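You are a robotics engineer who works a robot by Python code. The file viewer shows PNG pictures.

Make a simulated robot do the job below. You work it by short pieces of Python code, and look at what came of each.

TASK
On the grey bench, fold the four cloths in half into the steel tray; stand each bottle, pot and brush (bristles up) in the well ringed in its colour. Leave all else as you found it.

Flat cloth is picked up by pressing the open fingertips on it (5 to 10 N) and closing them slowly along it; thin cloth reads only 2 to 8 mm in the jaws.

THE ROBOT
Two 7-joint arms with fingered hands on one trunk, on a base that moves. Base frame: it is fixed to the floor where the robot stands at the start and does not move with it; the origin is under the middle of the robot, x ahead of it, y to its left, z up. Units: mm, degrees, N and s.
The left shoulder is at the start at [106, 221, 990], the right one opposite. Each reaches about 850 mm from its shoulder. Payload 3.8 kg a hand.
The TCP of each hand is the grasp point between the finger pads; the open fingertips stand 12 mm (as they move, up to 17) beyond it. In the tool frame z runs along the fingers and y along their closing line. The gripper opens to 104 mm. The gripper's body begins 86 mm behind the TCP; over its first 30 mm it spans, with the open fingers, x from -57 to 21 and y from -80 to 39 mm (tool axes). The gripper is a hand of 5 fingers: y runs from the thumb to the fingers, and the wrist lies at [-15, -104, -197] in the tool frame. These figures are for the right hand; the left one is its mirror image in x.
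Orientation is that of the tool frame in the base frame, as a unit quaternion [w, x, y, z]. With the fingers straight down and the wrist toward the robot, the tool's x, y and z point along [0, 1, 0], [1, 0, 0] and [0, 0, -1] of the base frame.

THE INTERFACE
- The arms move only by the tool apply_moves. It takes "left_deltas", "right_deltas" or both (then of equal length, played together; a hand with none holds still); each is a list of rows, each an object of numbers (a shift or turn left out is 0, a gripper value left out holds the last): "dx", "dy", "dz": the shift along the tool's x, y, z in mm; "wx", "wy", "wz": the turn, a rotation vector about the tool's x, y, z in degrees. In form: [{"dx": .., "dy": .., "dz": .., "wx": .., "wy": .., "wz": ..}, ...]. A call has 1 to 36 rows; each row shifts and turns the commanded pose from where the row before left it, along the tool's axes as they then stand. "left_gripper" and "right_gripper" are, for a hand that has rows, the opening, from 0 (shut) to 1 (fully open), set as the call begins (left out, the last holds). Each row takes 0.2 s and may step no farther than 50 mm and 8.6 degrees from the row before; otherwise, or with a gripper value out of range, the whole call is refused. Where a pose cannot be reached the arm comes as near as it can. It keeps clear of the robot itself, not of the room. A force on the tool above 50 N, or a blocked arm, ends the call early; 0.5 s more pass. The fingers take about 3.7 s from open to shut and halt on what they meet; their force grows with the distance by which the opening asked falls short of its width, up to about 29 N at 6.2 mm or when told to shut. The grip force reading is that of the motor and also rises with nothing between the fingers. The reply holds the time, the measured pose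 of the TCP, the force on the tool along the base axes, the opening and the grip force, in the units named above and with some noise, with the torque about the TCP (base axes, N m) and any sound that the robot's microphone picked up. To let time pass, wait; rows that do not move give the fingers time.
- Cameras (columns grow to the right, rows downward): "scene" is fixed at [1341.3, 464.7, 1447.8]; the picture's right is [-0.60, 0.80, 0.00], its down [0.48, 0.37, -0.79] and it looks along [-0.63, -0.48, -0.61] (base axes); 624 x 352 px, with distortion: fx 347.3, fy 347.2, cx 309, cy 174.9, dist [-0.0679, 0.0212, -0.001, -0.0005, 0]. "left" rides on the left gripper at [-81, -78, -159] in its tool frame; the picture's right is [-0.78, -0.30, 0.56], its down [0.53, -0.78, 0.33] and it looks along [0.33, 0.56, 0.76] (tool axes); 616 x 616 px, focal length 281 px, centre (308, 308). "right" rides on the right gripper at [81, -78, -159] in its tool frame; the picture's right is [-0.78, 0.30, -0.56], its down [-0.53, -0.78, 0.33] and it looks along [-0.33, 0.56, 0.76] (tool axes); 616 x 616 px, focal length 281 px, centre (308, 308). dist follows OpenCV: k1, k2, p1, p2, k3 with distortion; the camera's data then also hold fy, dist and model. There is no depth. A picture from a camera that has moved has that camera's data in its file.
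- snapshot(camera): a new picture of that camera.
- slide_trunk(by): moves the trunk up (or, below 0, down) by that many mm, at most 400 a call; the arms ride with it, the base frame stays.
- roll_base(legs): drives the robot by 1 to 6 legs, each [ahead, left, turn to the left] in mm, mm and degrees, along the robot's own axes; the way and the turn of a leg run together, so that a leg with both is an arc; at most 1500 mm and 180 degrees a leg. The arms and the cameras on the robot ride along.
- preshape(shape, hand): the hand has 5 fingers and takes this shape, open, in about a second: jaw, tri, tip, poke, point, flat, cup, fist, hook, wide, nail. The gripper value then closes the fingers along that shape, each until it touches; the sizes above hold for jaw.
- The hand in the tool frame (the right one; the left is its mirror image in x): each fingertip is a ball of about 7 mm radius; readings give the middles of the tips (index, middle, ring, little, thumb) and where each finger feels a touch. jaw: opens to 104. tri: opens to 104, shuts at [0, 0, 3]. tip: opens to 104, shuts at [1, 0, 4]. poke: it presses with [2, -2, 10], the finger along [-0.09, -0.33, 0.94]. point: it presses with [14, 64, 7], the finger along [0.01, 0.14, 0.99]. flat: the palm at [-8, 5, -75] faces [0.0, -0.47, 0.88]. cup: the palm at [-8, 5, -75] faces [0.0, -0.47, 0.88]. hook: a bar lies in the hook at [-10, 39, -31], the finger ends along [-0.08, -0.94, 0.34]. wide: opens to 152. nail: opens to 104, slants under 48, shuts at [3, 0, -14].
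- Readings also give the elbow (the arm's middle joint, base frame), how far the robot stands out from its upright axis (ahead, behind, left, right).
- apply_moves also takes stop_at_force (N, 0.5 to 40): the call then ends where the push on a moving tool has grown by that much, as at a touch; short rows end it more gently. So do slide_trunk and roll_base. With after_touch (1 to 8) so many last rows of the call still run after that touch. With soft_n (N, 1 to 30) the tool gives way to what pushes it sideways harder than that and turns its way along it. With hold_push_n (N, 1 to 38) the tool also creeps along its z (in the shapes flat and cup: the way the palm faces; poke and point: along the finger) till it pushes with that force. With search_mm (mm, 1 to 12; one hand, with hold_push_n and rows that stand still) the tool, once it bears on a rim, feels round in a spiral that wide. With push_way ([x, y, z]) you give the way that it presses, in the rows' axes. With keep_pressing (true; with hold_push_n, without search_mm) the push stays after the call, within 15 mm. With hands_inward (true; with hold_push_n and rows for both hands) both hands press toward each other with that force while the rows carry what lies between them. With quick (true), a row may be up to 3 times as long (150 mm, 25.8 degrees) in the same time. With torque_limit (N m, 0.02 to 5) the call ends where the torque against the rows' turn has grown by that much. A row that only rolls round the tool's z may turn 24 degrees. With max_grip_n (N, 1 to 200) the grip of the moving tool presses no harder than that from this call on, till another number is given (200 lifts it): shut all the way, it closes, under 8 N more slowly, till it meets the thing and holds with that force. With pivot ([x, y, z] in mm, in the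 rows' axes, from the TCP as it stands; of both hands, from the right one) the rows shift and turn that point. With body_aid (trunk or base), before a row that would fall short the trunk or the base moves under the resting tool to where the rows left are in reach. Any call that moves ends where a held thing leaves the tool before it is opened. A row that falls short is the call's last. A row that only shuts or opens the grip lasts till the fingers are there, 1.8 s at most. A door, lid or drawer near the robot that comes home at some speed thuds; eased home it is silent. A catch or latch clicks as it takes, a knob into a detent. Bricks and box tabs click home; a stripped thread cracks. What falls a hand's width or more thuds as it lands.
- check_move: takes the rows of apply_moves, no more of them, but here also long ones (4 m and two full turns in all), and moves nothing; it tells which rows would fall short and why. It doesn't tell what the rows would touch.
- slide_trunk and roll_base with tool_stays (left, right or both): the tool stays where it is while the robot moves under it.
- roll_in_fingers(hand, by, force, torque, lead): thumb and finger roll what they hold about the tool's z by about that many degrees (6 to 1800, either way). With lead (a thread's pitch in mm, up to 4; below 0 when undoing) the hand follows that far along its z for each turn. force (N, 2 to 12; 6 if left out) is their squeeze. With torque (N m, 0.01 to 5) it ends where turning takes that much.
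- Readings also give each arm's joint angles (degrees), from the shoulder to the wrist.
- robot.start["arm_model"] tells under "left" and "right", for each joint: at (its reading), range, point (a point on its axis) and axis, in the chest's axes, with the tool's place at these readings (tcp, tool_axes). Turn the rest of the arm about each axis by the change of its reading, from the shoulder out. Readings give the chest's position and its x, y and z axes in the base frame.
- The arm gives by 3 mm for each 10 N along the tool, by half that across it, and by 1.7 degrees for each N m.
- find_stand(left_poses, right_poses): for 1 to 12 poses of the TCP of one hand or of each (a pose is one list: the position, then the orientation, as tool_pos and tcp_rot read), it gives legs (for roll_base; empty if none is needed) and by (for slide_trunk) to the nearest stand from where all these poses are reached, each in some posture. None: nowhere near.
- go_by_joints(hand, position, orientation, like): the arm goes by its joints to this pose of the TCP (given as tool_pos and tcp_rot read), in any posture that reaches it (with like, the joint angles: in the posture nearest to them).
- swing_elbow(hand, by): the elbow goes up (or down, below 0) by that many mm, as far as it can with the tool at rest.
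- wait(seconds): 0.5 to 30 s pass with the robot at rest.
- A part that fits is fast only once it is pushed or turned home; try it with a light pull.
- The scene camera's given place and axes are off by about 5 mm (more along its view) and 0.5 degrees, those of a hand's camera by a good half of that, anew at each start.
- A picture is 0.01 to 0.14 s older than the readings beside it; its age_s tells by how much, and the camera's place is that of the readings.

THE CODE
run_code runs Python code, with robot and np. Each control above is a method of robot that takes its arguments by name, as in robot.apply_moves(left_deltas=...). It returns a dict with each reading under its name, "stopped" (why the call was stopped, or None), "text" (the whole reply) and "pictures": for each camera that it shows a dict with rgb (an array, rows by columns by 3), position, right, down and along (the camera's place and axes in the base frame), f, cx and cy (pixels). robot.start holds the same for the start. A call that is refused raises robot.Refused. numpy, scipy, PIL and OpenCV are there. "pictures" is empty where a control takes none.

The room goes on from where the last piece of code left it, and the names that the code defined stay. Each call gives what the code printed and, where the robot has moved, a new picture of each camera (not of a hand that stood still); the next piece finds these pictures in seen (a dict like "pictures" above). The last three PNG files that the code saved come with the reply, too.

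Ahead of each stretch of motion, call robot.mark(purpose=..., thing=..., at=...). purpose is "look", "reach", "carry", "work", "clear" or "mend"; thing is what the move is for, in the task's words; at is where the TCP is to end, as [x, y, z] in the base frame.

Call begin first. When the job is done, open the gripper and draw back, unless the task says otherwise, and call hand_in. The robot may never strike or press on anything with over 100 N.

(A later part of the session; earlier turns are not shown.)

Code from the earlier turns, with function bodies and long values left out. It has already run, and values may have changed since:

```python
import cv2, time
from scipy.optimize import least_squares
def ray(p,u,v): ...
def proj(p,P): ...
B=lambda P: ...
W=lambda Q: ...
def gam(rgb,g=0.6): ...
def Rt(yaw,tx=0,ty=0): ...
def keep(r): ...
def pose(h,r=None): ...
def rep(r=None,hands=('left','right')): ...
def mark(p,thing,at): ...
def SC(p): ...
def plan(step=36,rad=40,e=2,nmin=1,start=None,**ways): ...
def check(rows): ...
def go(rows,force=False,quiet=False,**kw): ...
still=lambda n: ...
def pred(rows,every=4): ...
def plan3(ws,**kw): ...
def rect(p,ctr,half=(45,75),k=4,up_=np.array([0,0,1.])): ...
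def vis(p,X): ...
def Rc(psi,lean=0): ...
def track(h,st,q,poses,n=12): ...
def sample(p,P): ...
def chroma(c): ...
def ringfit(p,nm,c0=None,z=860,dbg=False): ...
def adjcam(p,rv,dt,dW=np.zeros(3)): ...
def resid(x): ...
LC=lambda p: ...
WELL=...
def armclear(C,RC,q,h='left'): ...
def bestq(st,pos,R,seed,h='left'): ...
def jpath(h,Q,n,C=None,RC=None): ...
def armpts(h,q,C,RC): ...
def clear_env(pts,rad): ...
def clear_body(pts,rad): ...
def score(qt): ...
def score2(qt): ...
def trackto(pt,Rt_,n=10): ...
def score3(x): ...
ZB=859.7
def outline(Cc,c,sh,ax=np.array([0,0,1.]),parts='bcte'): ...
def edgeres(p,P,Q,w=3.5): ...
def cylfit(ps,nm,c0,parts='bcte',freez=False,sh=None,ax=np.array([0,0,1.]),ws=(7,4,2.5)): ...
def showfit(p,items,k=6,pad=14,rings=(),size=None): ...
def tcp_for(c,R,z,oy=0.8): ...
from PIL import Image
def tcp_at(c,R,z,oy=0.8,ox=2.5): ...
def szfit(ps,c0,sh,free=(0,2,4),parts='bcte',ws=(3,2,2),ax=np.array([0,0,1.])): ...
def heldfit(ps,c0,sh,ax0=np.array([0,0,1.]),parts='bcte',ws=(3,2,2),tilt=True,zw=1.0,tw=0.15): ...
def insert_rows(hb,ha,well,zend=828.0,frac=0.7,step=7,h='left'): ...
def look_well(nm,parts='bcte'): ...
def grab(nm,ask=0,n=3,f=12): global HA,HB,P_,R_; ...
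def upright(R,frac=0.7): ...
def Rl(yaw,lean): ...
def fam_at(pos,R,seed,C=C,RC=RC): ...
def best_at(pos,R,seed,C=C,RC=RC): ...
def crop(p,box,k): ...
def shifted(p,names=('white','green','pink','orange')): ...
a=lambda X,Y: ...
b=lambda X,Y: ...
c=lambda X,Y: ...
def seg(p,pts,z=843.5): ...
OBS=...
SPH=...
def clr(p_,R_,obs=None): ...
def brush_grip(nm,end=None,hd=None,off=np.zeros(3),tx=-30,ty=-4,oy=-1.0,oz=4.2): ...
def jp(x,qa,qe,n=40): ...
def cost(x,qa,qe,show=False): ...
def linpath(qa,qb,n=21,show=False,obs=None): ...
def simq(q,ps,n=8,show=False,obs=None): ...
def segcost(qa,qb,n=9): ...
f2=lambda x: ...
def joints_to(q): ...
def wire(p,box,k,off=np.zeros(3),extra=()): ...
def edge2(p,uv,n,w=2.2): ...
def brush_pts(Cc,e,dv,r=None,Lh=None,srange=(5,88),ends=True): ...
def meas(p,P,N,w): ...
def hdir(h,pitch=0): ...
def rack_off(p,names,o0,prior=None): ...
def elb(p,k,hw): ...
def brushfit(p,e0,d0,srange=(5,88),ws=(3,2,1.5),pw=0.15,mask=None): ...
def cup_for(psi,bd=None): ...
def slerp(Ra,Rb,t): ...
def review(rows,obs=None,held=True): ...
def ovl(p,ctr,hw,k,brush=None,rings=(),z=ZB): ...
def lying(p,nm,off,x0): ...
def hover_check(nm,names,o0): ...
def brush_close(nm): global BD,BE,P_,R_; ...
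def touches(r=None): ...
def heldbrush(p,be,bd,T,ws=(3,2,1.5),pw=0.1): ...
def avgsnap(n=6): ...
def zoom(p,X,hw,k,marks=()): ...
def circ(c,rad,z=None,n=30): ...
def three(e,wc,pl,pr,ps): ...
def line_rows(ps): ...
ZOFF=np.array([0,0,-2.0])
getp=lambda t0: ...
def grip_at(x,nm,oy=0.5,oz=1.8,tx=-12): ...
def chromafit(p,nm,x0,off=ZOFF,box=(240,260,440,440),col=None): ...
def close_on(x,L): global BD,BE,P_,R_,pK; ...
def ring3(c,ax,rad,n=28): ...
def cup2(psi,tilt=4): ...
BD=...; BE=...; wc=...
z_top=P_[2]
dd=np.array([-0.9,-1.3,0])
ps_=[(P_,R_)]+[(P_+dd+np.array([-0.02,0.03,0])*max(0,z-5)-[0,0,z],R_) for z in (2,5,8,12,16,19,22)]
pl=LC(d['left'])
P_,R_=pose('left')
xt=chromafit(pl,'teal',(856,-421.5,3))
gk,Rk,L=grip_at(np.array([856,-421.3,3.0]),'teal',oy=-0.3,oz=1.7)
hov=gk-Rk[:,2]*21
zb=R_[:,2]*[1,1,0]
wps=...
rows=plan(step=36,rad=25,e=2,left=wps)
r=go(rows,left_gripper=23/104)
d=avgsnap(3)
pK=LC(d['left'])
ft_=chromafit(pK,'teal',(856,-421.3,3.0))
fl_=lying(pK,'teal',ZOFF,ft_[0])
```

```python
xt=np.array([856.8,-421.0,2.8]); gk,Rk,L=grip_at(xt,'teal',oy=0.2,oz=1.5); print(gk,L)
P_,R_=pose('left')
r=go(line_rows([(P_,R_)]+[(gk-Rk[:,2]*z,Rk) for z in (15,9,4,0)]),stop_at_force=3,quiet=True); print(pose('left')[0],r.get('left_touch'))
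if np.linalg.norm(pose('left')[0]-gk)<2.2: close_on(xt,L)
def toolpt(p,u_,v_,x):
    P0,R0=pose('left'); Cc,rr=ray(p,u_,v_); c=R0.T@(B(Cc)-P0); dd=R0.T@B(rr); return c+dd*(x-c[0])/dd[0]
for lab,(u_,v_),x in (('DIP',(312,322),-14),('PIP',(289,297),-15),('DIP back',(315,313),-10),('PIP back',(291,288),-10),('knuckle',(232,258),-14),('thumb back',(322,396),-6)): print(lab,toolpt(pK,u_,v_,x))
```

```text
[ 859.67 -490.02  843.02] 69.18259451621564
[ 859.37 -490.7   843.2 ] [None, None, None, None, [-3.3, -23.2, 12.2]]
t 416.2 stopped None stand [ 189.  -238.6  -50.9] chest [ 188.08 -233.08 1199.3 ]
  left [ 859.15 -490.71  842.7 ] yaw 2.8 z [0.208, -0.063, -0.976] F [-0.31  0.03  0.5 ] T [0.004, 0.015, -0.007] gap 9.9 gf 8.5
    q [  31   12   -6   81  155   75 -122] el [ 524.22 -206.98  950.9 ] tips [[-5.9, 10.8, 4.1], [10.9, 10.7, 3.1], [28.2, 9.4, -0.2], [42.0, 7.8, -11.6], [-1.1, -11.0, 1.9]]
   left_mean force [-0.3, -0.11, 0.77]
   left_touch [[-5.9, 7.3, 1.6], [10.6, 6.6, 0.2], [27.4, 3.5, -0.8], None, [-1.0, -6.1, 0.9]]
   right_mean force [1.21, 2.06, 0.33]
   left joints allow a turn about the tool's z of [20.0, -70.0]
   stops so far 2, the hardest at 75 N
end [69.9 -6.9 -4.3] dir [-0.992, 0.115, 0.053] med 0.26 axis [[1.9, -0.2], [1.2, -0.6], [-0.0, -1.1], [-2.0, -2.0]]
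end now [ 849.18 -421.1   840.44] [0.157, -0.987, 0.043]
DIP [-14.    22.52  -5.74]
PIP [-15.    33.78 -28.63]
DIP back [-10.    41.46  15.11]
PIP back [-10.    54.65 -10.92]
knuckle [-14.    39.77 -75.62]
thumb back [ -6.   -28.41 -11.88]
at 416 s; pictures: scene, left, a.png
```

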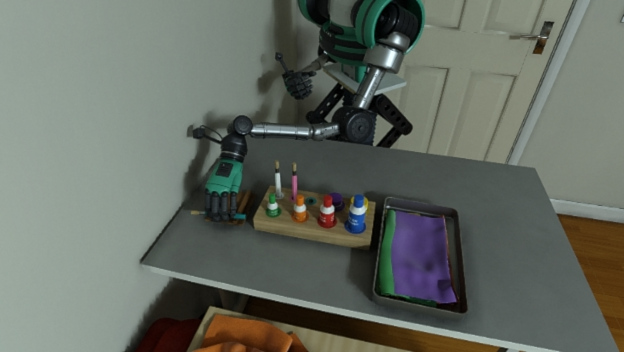

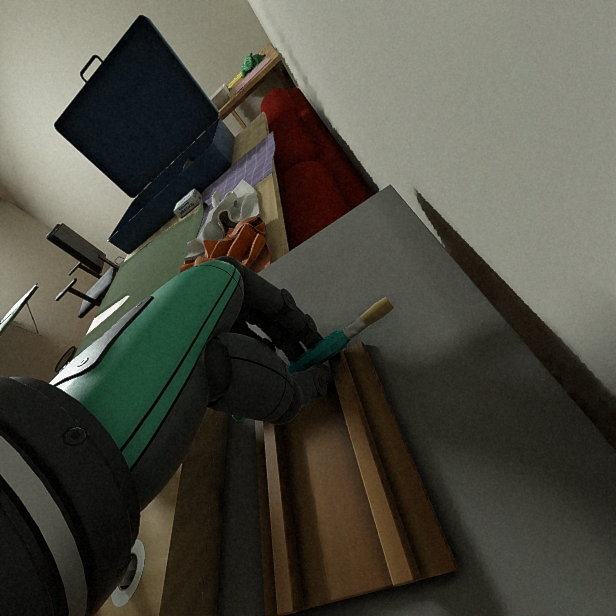

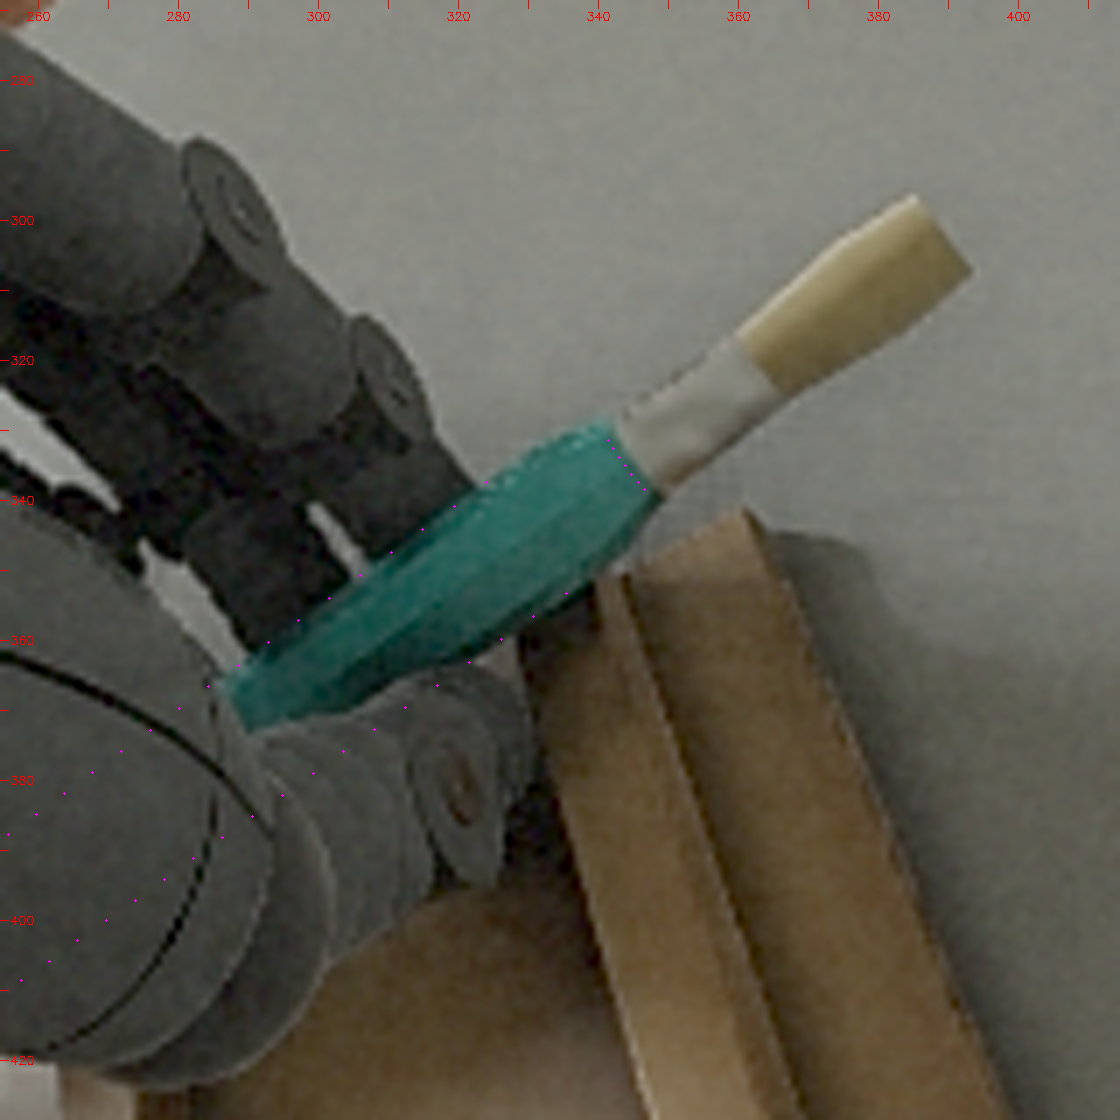

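```python
P_,R_=pose('left'); Rw=cup2(-12,3.5); tgt=np.r_[np.array(WELL['teal'])+[0.9,-1.6],ZB+4.0]-Rw@BE; print(tgt,Rw@BD,'wrist at depth',tgt-[0,0,21]+Rw@[15,-104,-197])
SPH0=SPH.copy()
SPH=np.array([[-6,11,4,7.5],[11,11,4,7.5],[28,9,0,7.5],[42,8,-12,7.5],[0,-13,3,9.5],[0,-20,-6,10],[-6,21,-9,9],[11,21,-9,9],[28,19,-12,9],[-6,31,-30,10],[11,31,-30,10],[28,29,-33,10],[44,22,-38,9],[-8,28,-72,13],[45,22,-65,12],[0,-32,-22,12],[0,-45,-50,15],[-5,-60,-100,18],[40,20,-100,18],[40,-60,-110,18],[15,-75,-155,37],[15,-104,-197,41],[-86,-86,-170,22]],float)
wps=[(P_+[-8,2,32],R_),(np.array([770,-476,908.]),slerp(R_,Rw,0.2)),(np.array([716,-432,930.]),slerp(R_,Rw,0.45)),(np.array([712,-340,946.]),slerp(R_,Rw,0.78)),(np.array([728,-268,948.]),slerp(R_,Rw,0.98)),(tgt+[-4,1,14],Rw),(tgt,Rw)]
rows=plan(step=36,rad=25,e=2,left=wps); print(check(rows)); review(rows)
for dz in (10,15,20):
    X=tgt-[0,0,dz]+SPH[:,:3]@Rw.T
    print(dz,{nm:round(float(np.min(np.hypot(np.maximum(np.hypot(X[:,0]-c[0],X[:,1]-c[1])-rr,0),np.maximum(X[:,2]-top,0))-SPH[:,3])),1) for nm,(c,rr,top) in (('pot',((772.8,-211.7),18.2,885.5)),('pink',((773,-315),6.5,970)),('orange',((833,-285),14,923)))},clr(tgt-[0,0,dz],Rw))
```

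```text
[ 777.12 -271.92  933.92] [0.06 0.02 1.  ] wrist at depth [ 562.76 -329.68  889.22]
every row is in reach
[ 856. -490.  854.] [  31   12   -6   83  155   77 -123] el 951.0 wall 15 bench 18 block 48 obs 62 end [ 846. -420.  852.] brush-obs 52
[ 848. -488.  873.] [  31   12   -6   87  155   80 -124] el 950.0 wall 17 bench 37 block 51 obs 61 end [ 838. -419.  870.] brush-obs 49
[ 822. -484.  887.] [  25   10   -7   96  150   82 -118] el 936.0 wall 27 bench 50 block 51 obs 55 end [ 809. -416.  877.] brush-obs 49
[ 794. -480.  898.] [  20    8   -8  103  145   82 -111] el 923.0 wall 37 bench 61 block 52 obs 36 end [ 778. -413.  882.] brush-obs 41
[ 770. -474.  908.] [  15    7  -10  109  138   83 -104] el 915.0 wall 49 bench 70 block 53 obs 34 end [ 751. -410.  886.] brush-obs 41
[ 753. -462.  915.] [ 10   6 -12 114 132  82 -97] el 909.0 wall 65 bench 77 block 49 obs 34 end [ 732. -402.  886.] brush-obs 45
[ 739. -450.  921.] [  6   6 -14 117 126  81 -89] el 905.0 wall 81 bench 81 block 47 obs 38 end [ 716. -394.  885.] brush-obs 52
[ 724. -438.  927.] [  2   5 -16 120 120  81 -81] el 903.0 wall 96 bench 85 block 52 obs 43 end [ 701. -386.  885.] brush-obs 62
[ 716. -423.  932.] [ -2   5 -17 121 114  81 -73] el 903.0 wall 114 bench 85 block 53 obs 45 end [ 693. -376.  884.] brush-obs 64
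[ 715. -404.  935.] [ -5   6 -16 123 110  80 -64] el 904.0 wall 135 bench 85 block 55 obs 39 end [ 692. -363.  883.] brush-obs 57
[ 714. -385.  938.] [ -8   7 -16 123 105  80 -56] el 906.0 wall 155 bench 84 block 57 obs 35 end [ 692. -349.  881.] brush-obs 48
[ 713. -366.  942.] [-11   7 -16 123 101  81 -47] el 909.0 wall 174 bench 84 block 58 obs 33 end [ 693. -336.  881.] brush-obs 38
[ 713. -346.  945.] [-13   7 -15 123  98  82 -39] el 911.0 wall 193 bench 84 block 58 obs 36 end [ 695. -323.  880.] brush-obs 35
[ 716. -324.  946.] [-15   8 -14 123  95  83 -30] el 914.0 wall 213 bench 78 block 55 obs 31 end [ 701. -307.  880.] brush-obs 37
[ 721. -299.  947.] [-17   9 -12 122  94  85 -22] el 916.0 wall 230 bench 72 block 50 obs 32 end [ 710. -289.  878.] brush-obs 33
[ 728. -276.  948.] [-18   9  -9 121  93  86 -14] el 918.0 wall 239 bench 67 block 44 obs 32 end [ 722. -272.  878.] brush-obs 41
[ 753. -270.  948.] [-15  10  -6 118  95  85 -11] el 915.0 wall 239 bench 63 block 40 obs 18 end [ 748. -269.  878.] brush-obs 34
[ 774. -271.  944.] [-12  10  -4 115  96  84 -10] el 912.0 wall 236 bench 59 block 34 obs 7 end [ 769. -271.  874.] brush-obs 28
[ 777. -272.  934.] [-12  10  -4 113  96  83  -8] el 912.0 wall 235 bench 48 block 23 obs 5 end [ 773. -272.  864.] brush-obs 27
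10 {'pot': 8.3, 'pink': 9.1, 'orange': 32.2} (np.float64(235.32372922447774), np.float64(38.22152150475836), np.float64(13.331417661526075), np.float64(5.422551992617041))
15 {'pot': 5.1, 'pink': 9.1, 'orange': 32.2} (np.float64(235.32372922447774), np.float64(33.22152150475836), np.float64(8.331417661526075), np.float64(2.9864578495421537))
20 {'pot': 3.1, 'pink': 9.1, 'orange': 32.2} (np.float64(235.32372922447774), np.float64(28.221521504758357), np.float64(3.331417661526075), np.float64(0.8601183028504682))
at 416 s; pictures: scene
```

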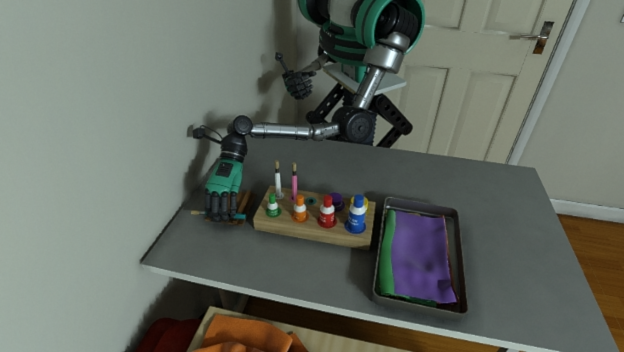

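```python
mark('carry','teal brush',tgt-[0,0,18])
r=go(rows)
d=avgsnap(); pl=LC(d['left']); P_,R_=pose('left')
if not r['stopped']:
    for k in WELL:
        f=ringfit(pl,k,z=859)
        if f is not None: print(k,f[0]-WELL[k],f[1:])
    BE,BD=heldbrush(pl,BE,BD,touches()); print('end',P_+R_@BE,np.round(R_@BD,3).tolist())
    wc=np.r_[np.array(WELL['teal'])+[0.9,-1.6],859.3]; bx=three(P_+R_@BE,wc,pl,d['right'],SC(d['scene'])); print(bx)
Image.fromarray(ovl(pl,P_+[0,-15,-15],130,4,(P_+R_@BE,R_@BD),[WELL[k] for k in ('white','pink','teal')])).save('b.png')
```

```text
t 420.5 stopped None stand [ 189.  -238.6  -50.9] chest [ 188.21 -233.03 1198.5 ]
  left [ 776.52 -271.8   935.3 ] yaw 78.0 z [0.978, -0.208, -0.0] F [-0.4  -0.15  0.3 ] T [0.005, 0.049, -0.04] gap 8.1 gf 8.7
    q [-11  16  -8 113 100  89  -8] el [412.39 -38.42 915.9 ] tips [[-7.0, 10.3, 3.6], [10.9, 10.7, 3.1], [27.0, 8.4, -0.4], [42.0, 7.8, -11.6], [0.0, -11.5, 2.2]]
   left_touch [[-7.1, 5.0, 1.1], [11.0, 5.0, 0.6], [26.8, 3.7, -1.5], None, [1.4, -4.8, 2.4]]
   left joints allow a turn about the tool's z of [190.0, -90.0]
   stops so far 2, the hardest at 75 N
white [ 1.56 -1.74] (np.float64(14.33667483913971), 0.8611111111111112, 0.21079616159185194)
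pink [ 0.96 -1.69] (np.float64(14.268069336531525), 0.8611111111111112, 0.21643195558703454)
teal [ 0.42 -1.99] (np.float64(14.06526912329642), 0.5694444444444444, 0.17479632425747174)
green [ 1.05 -1.83] (np.float64(19.86906325504233), 0.6111111111111112, 0.3775687523886504)
end [70.6 -4.8 -3.2] dir [-0.997, 0.065, 0.05] med 0.17 axis [[0.2, 0.6], [-0.2, 0.3], [-0.9, -0.2], [-2.0, -1.1]]
end [ 773.74 -269.52  864.58] [0.043, -0.036, 0.998]
[(211, 386, 12), (378, 249, 20), (293, 183, 20)]
at 420 s; pictures: scene, left, a.png, b.png
```

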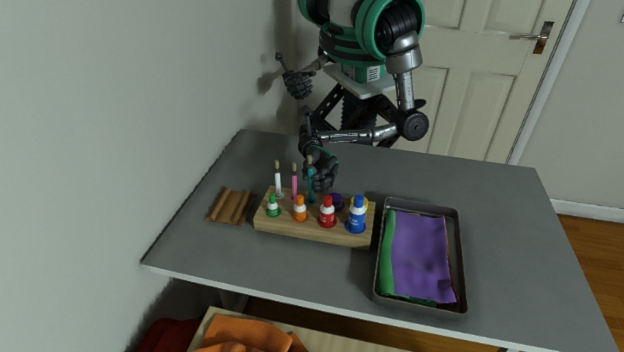

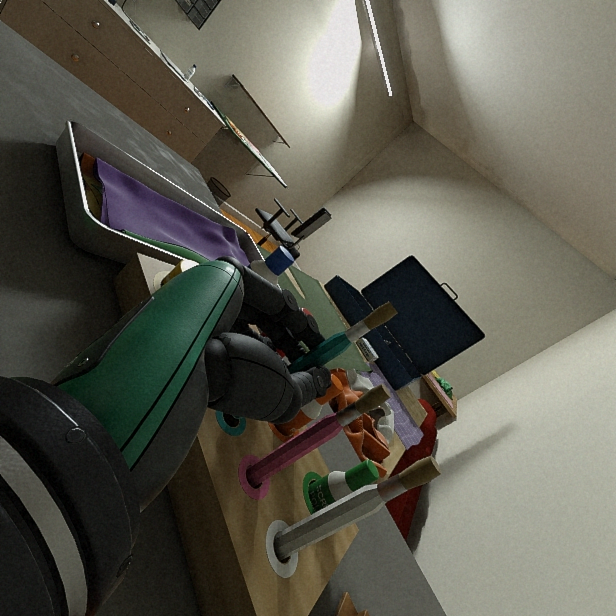

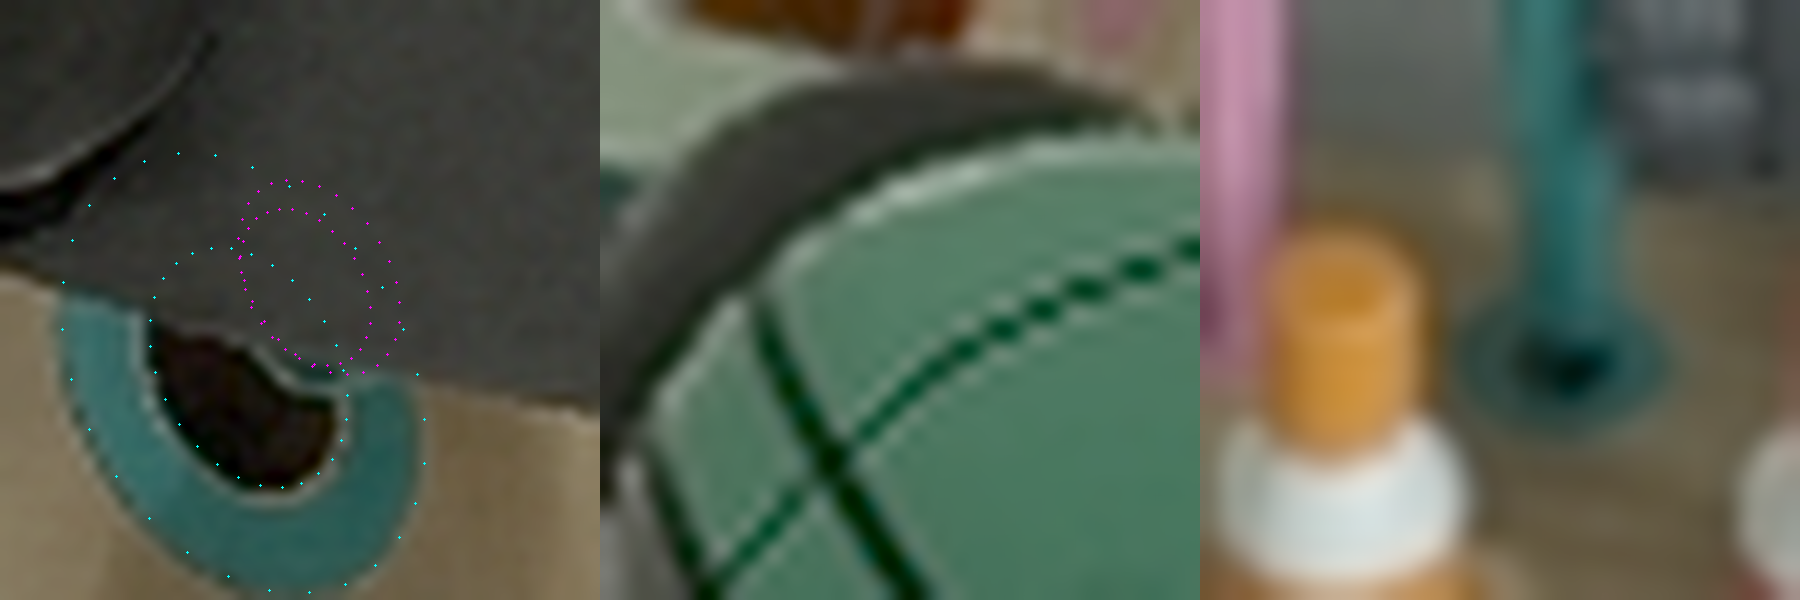

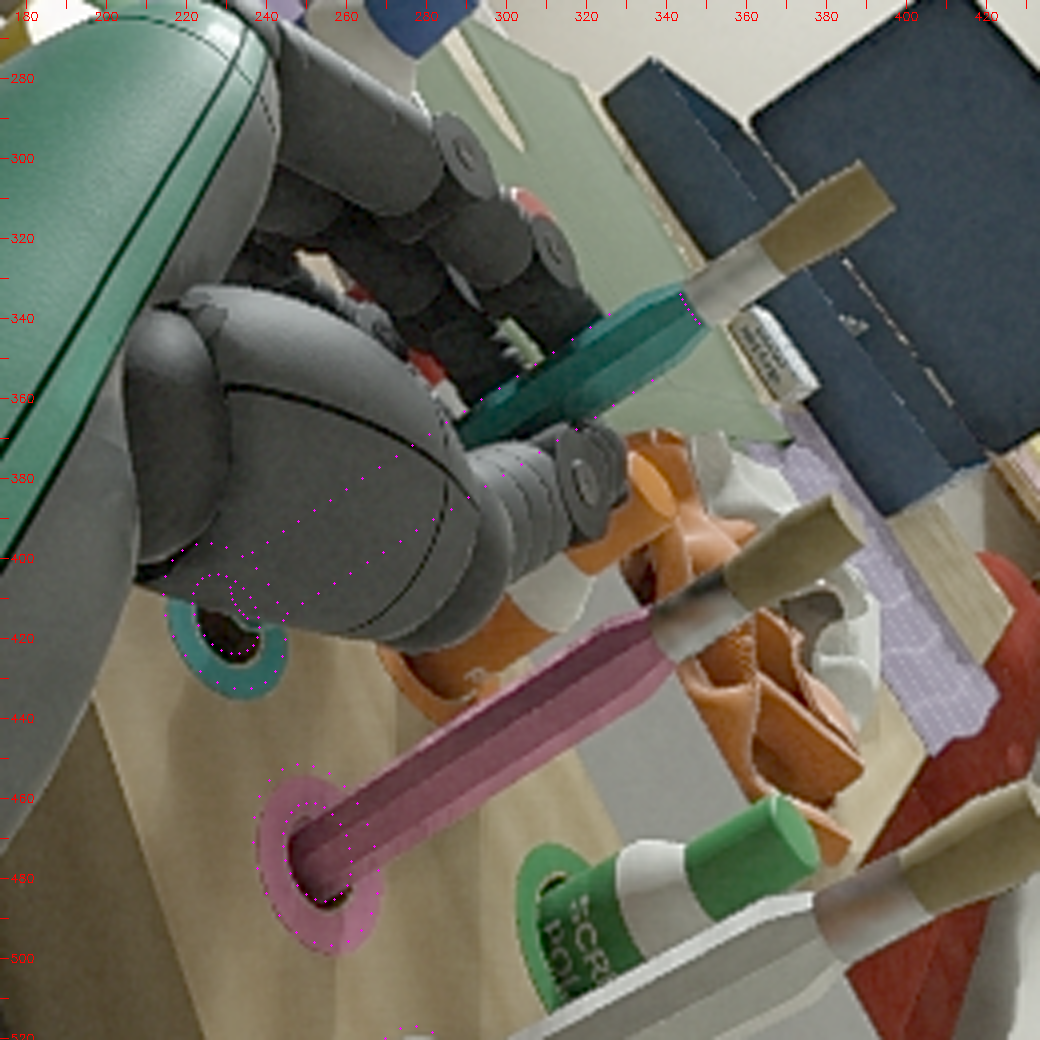

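```python
def standing(ps,base,x0=(0,0),zb=833.):
    x=np.r_[x0,0.,0.,0.]
    def un(y):
        dv=np.array([y[0]/100,y[1]/100,1]); dv/=np.linalg.norm(dv); return np.array([base[0]+y[2],base[1]+y[3],ZB])-dv*(ZB-zb+y[4]),dv
    def pts(p,y): Pn,Nn=brush_pts(B(p['position']),*un(y),srange=(34,88)); return Pn[:-7],Nn[:-7]
    for w in (4,3,2):
        E=[meas(p,*pts(p,x),w) for p in ps]
        f=least_squares(lambda y:np.concatenate([(((proj(p,W(pts(p,y)[0]))-e)*n).sum(1))[ok] for p,(e,n,ok) in zip(ps,E)]+[np.repeat(y[2:4]*0.4,3),np.repeat(y[4:]*0.3,3),y[:2]*0.05]),x,loss='cauchy',f_scale=0.5); x=f.x
    return np.round(x,1),round(float(np.median(abs(f.fun))),2),un(x)
for x0 in ((0,0),(3,4),(-3,4)):
    s_=standing([pl],np.array(WELL['pink'])+[1,-1.7],x0); print(s_[:2])
e_,dv_=s_[2]; Rk_=R_
for dz in (0,10,20):
    X=P_+[1,-1.5,-dz]+SPH[:,:3]@R_.T; t_=np.clip((X-e_)@dv_,0,137); print(dz,'pink',np.min(np.linalg.norm(X-e_-t_[:,None]*dv_,axis=1)-6.5-SPH[:,3]).round(1),'pot',np.min(np.hypot(np.maximum(np.hypot(X[:,0]-772.6,X[:,1]+212)-18.2,0),np.maximum(X[:,2]-885.5,0))-SPH[:,3]).round(1))
Image.fromarray(ovl(pl,np.array([773,-315,905.]),90,6,(e_,dv_))).save('a.png')
```

```text
(array([43.1,  3.8,  0.2,  0. ,  7. ]), 0.21)
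(array([43. ,  3.8,  0.2,  0. ,  7. ]), 0.25)
(array([44.1,  3.7,  0.2,  0.1,  7.1]), 0.24)
0 pink 20.6 pot 13.1
10 pink 18.2 pot 9.7
20 pink 16.0 pot 4.1
at 420 s; pictures: a.png
```

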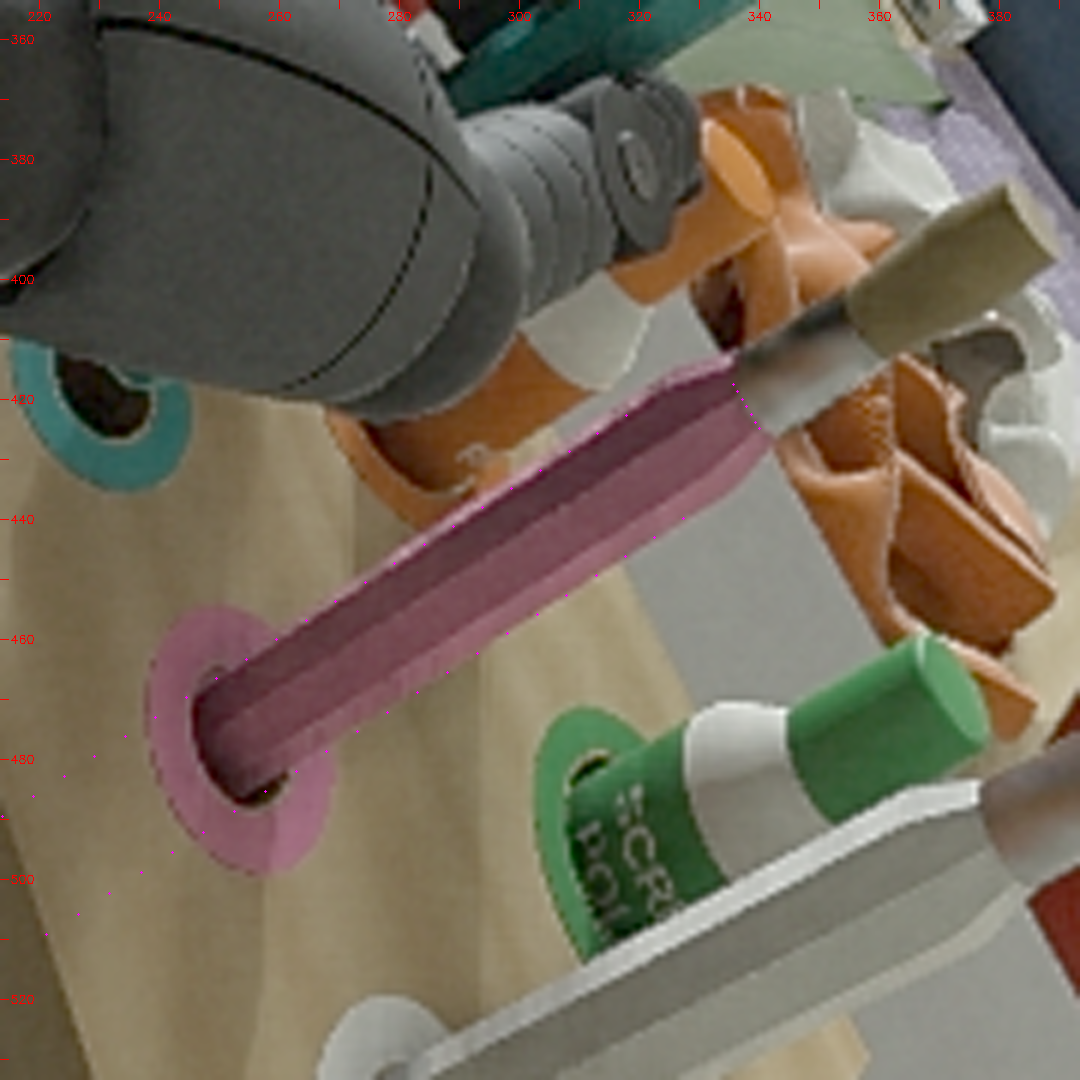

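```python
P_,R_=pose('left'); z_top=P_[2]
dd=np.array([0.8,-1.45,0])
ps_=[(P_,R_)]+[(P_+dd+np.array([-0.03,0.03,0])*max(0,z-6)-[0,0,z],R_) for z in (2.5,6,9,13,17,20,22.5)]
r=go(line_rows(ps_),stop_at_force=2.5,quiet=True); 
if not r['stopped']: rep(hands=['left'])
P_,R_=pose('left'); print('went down',z_top-P_[2],'wrist',P_+R_@[15,-104,-197])
d=avgsnap(3); pl=LC(d['left']); bx=three(P_+R_@BE,wc,pl,d['right'],SC(d['scene']))
Image.fromarray(ovl(SC(d['scene']),P_+[0,0,-20],40,12)).save('b.png')
```

```text
t 422.2 stopped None stand [ 189.  -238.6  -50.9] chest [ 188.21 -233.03 1198.5 ]
  left [ 777.33 -273.92  912.6 ] yaw 78.1 z [0.978, -0.207, -0.0] F [-0.22 -0.01  0.6 ] T [-0.004, 0.068, -0.026] gap 8.1 gf 8.7
    q [-10  15  -8 108  99  88  -5] el [410.97 -42.06 915.  ] tips [[-7.0, 10.3, 3.6], [10.9, 10.7, 3.1], [27.0, 8.4, -0.4], [42.0, 7.8, -11.6], [0.0, -11.5, 2.2]]
   left_touch [[-7.5, 6.2, 2.4], [11.0, 4.2, 0.9], [26.8, 3.8, -1.3], [56.7, 21.1, -44.0], [0.1, -6.5, 1.7]]
   left joints allow a turn about the tool's z of [190.0, -90.0]
   stops so far 2, the hardest at 75 N
went down 22.699999999999932 wrist [ 563.46 -333.15  888.07]
at 422 s; pictures: scene, left, a.png, b.png
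```

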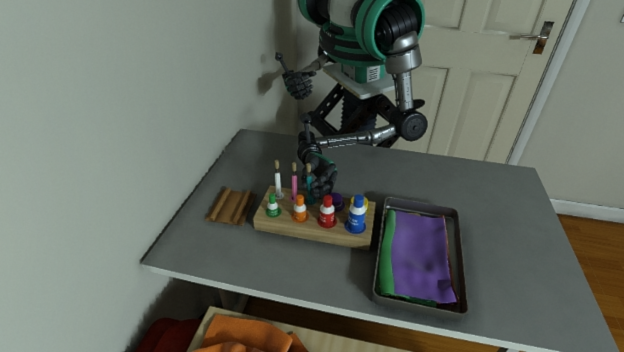

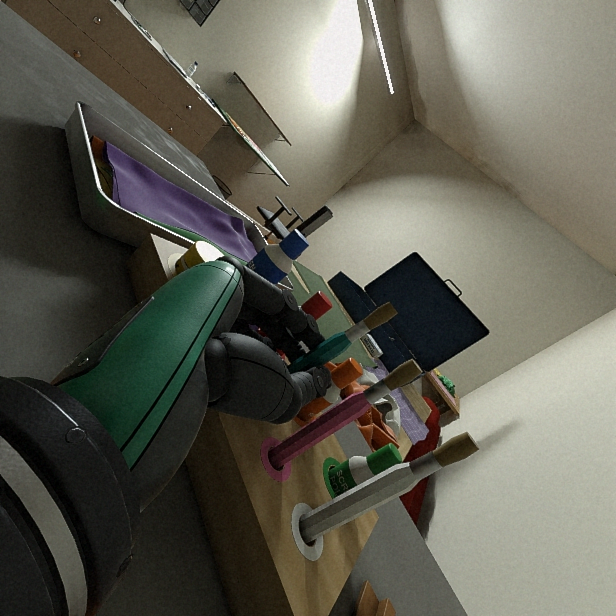

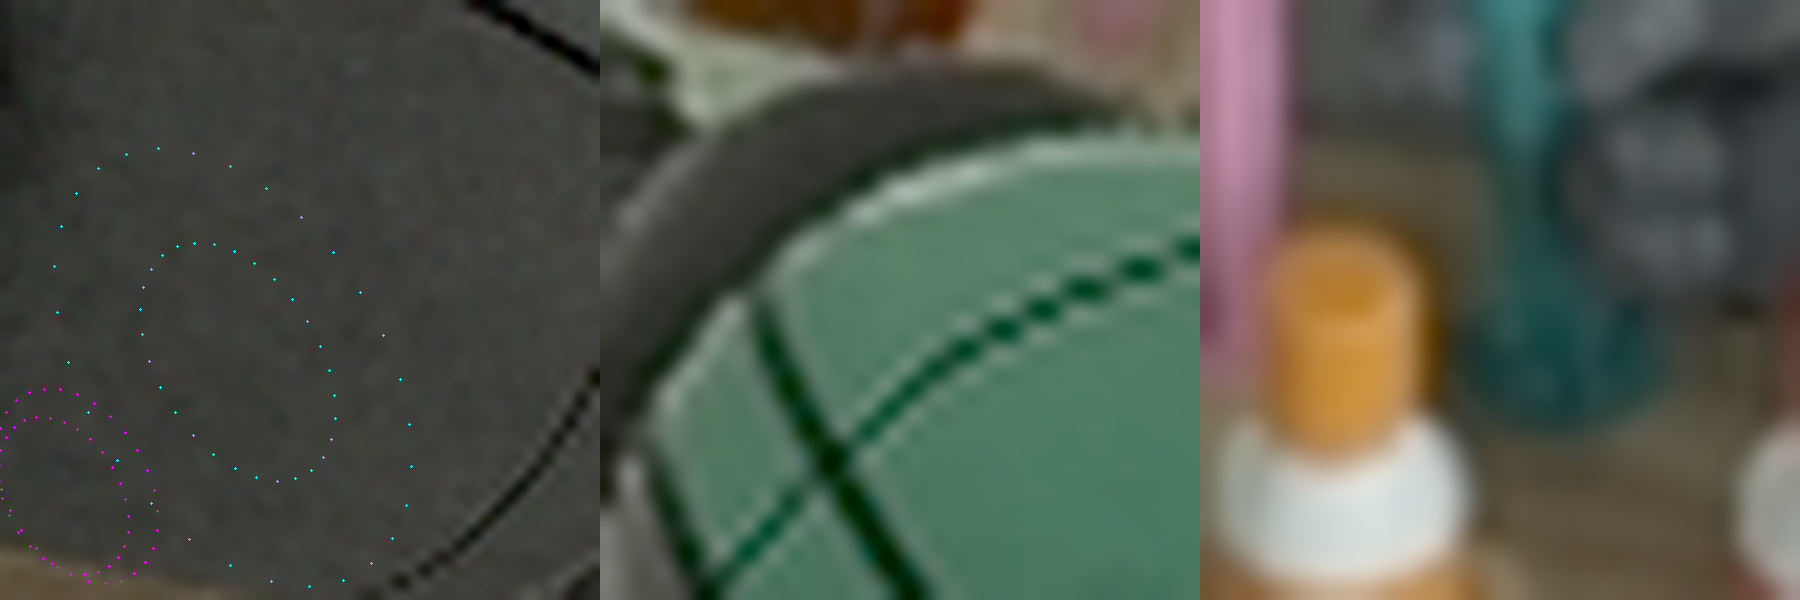

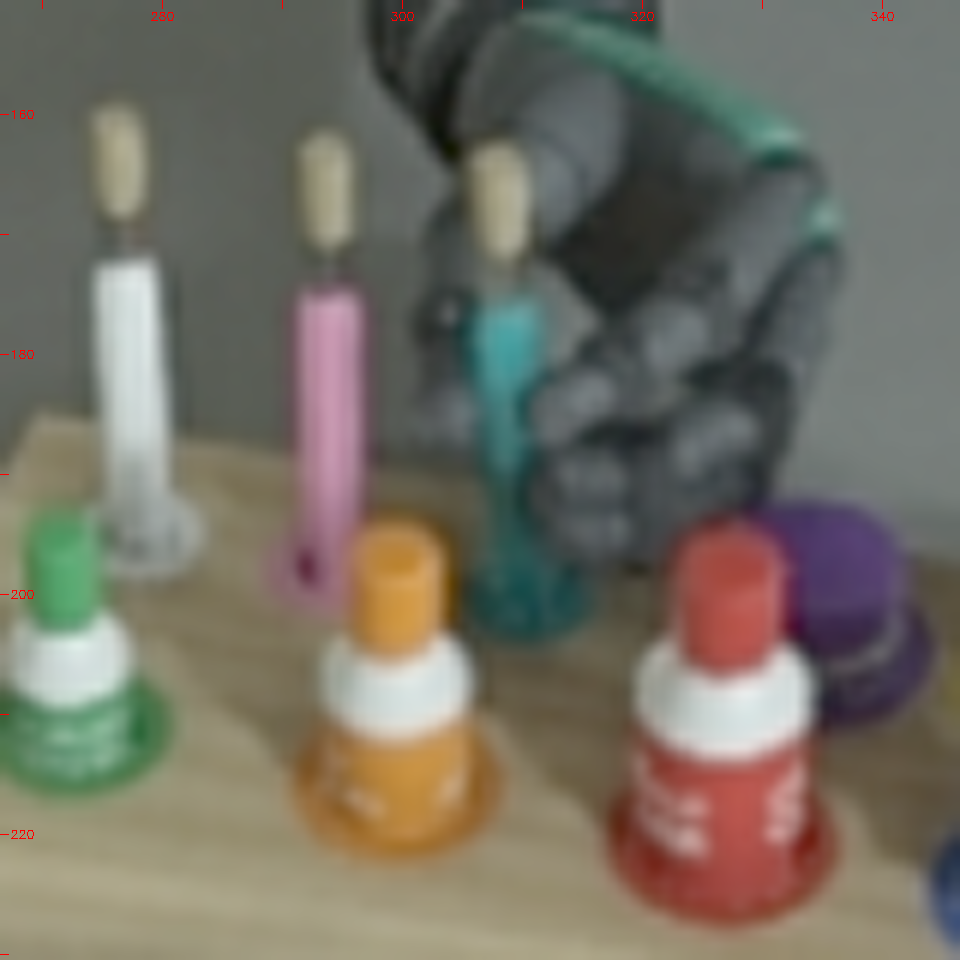

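```python
zb=R_[:,2]*[1,1,0]; fin=np.array([690,-235,1030.])
mark('clear','teal brush',fin)
r=keep(robot.apply_moves(left_deltas=still(2),left_gripper=19/104)); print(r['left_finger_gap'],r.get('left_touch'))
P_,R_=pose('left')
r=go(plan(step=20,rad=10,e=1,left=[(P_-zb*14+[0,0,7],R_),(P_-zb*58+[0,0,26],R_)]),quiet=True)
P_,R_=pose('left'); Rf=slerp(R_,Rt(10,-35,0),0.35)
rows=plan(step=26,rad=25,e=2,left=[(P_+[-18,10,40],slerp(R_,Rf,0.3)),(fin,Rf)]); rows['right_deltas']=still(len(rows['left_deltas']))
SPH=SPH0.copy(); SPH[:4,1]=59; SPH[4,1]=-62; SPH[5:7,1]=60; OBS.append(((772,-272),9,972)); review({'left_deltas':rows['left_deltas']},held=False); print(check(rows))
```

```text
18.0 None
[ 718. -260.  944.] [-19  15 -12 122  95  93 -10] el 925.0 wall 247 bench 59 block 45 obs 35 
[ 712. -256.  957.] [-21  15 -12 126  95  93 -15] el 929.0 wall 254 bench 74 block 62 obs 50 
[ 705. -252.  974.] [-23  16 -12 131  96  93 -22] el 935.0 wall 264 bench 95 block 84 obs 63 
[ 700. -248.  987.] [-25  17 -12 136  97  92 -29] el 940.0 wall 273 bench 112 block 103 obs 70 
[ 698. -245.  998.] [-27  18 -11 139  98  92 -35] el 944.0 wall 275 bench 126 block 118 obs 75 
[ 695. -242. 1009.] [-28  19 -10 143 100  91 -42] el 948.0 wall 276 bench 141 block 132 obs 81 
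[ 693. -238. 1019.] [-29  20  -9 146 102  91 -48] el 952.0 wall 277 bench 156 block 141 obs 87 
[ 691. -236. 1026.] [-30  21  -8 149 103  91 -53] el 955.0 wall 277 bench 166 block 147 obs 91 
[ 690. -235. 1030.] [-30  21  -8 150 104  91 -55] el 956.0 wall 277 bench 172 block 151 obs 93 
left hand would fall short: row 7, 8, 9 (row 7: joint 4 at its end (1 is at the shoulder); short by 10.0 mm and 3.0 degrees; the last pose is in reach with the trunk moved by 50.0 mm; with body_aid the robot looks for a place from which the rows are in reach)
at 425 s; pictures: scene, left
```

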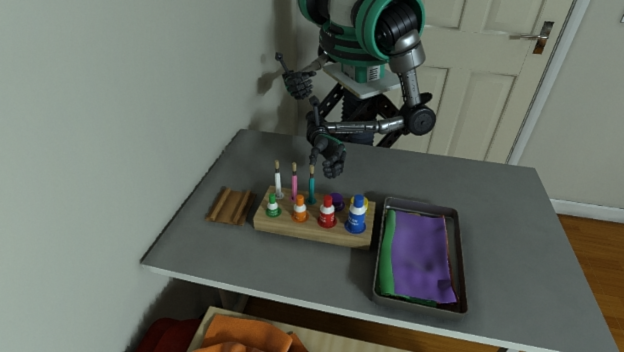

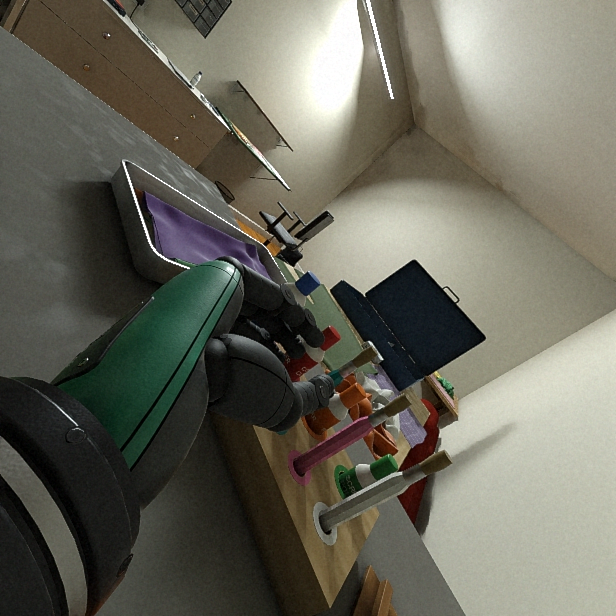

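```python
P_,R_=pose('left'); Rf=slerp(R_,Rt(10,-35,0),0.2); fin=np.array([708,-275,1010.])
rows=plan(step=22,rad=25,e=2,left=[(P_+[-9,0,30],slerp(R_,Rf,0.3)),(fin,Rf)]); rows['right_deltas']=still(len(rows['left_deltas']))
review({'left_deltas':rows['left_deltas']},held=False)
mark('clear','teal brush',fin)
r=go(rows,left_gripper=1.0,right_gripper=1.0,max_grip_n=200)
d=avgsnap(4)
Image.fromarray(crop(d['scene'],(185,145,485,330),5)).save('a.png')
Image.fromarray(cv2.resize(gam(d['left']['rgb'],0.6),None,fx=2,fy=2,interpolation=cv2.INTER_CUBIC)).save('b.png')
Image.fromarray(crop(d['right'],(340,120,480,280),7)).save('c.png')
```

```text
[ 719. -261.  944.] [-19  14 -12 121  95  93 -10] el 924.0 wall 245 bench 58 block 44 obs 33 
[ 715. -261.  956.] [-19  15 -12 124  95  93 -14] el 926.0 wall 248 bench 72 block 59 obs 45 
[ 711. -263.  972.] [-20  15 -13 128  95  93 -21] el 927.0 wall 251 bench 91 block 78 obs 56 
[ 710. -267.  985.] [-20  16 -13 131  96  92 -27] el 928.0 wall 251 bench 107 block 94 obs 59 
[ 709. -271.  997.] [-19  16 -13 134  97  92 -34] el 927.0 wall 251 bench 123 block 111 obs 63 
[ 708. -274. 1006.] [-19  16 -13 136  98  92 -38] el 926.0 wall 247 bench 133 block 121 obs 65 
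[ 708. -275. 1010.] [-19  16 -13 136  98  92 -41] el 926.0 wall 245 bench 138 block 127 obs 67 
t 426.7 stopped None stand [ 189.  -238.6  -50.9] chest [ 188.41 -233.34 1198.4 ]
  left [ 707.45 -274.74 1010.7 ] yaw 70.6 z [0.943, -0.262, -0.206] F [-0.13 -0.05  0.1 ] T [0.002, 0.001, -0.01] gap 95.1 gf 0.0
    q [-19  16 -13 137  98  92 -41] el [388.03  -7.74 925.9 ] tips [[-5.8, 57.8, 3.6], [10.8, 58.7, 3.2], [28.4, 60.5, -0.5], [42.9, 55.8, -18.9], [-0.5, -58.6, 1.4]]
  right [ 368.19 -370.71 1016.3 ] yaw -19.9 z [0.362, 0.798, 0.483] F [2.06 1.16 0.1 ] T [0.11, 0.134, -0.054] gap 102.9 gf 0.0
    q [-24  24 -25 128 120 -46   9] el [-113.3  -386.52  946.  ] tips [[5.2, 54.5, 4.1], [-10.6, 59.0, 3.7], [-27.7, 58.8, 0.1], [-41.3, 54.4, -18.1], [0.2, -58.8, 1.3]]
   left joints allow a turn about the tool's z of [120.0, -50.0]
   right joints allow a turn about the tool's z of [180.0, -50.0]
   stops so far 2, the hardest at 75 N
at 428 s; pictures: scene, right, left, a.png, b.png, c.png
```

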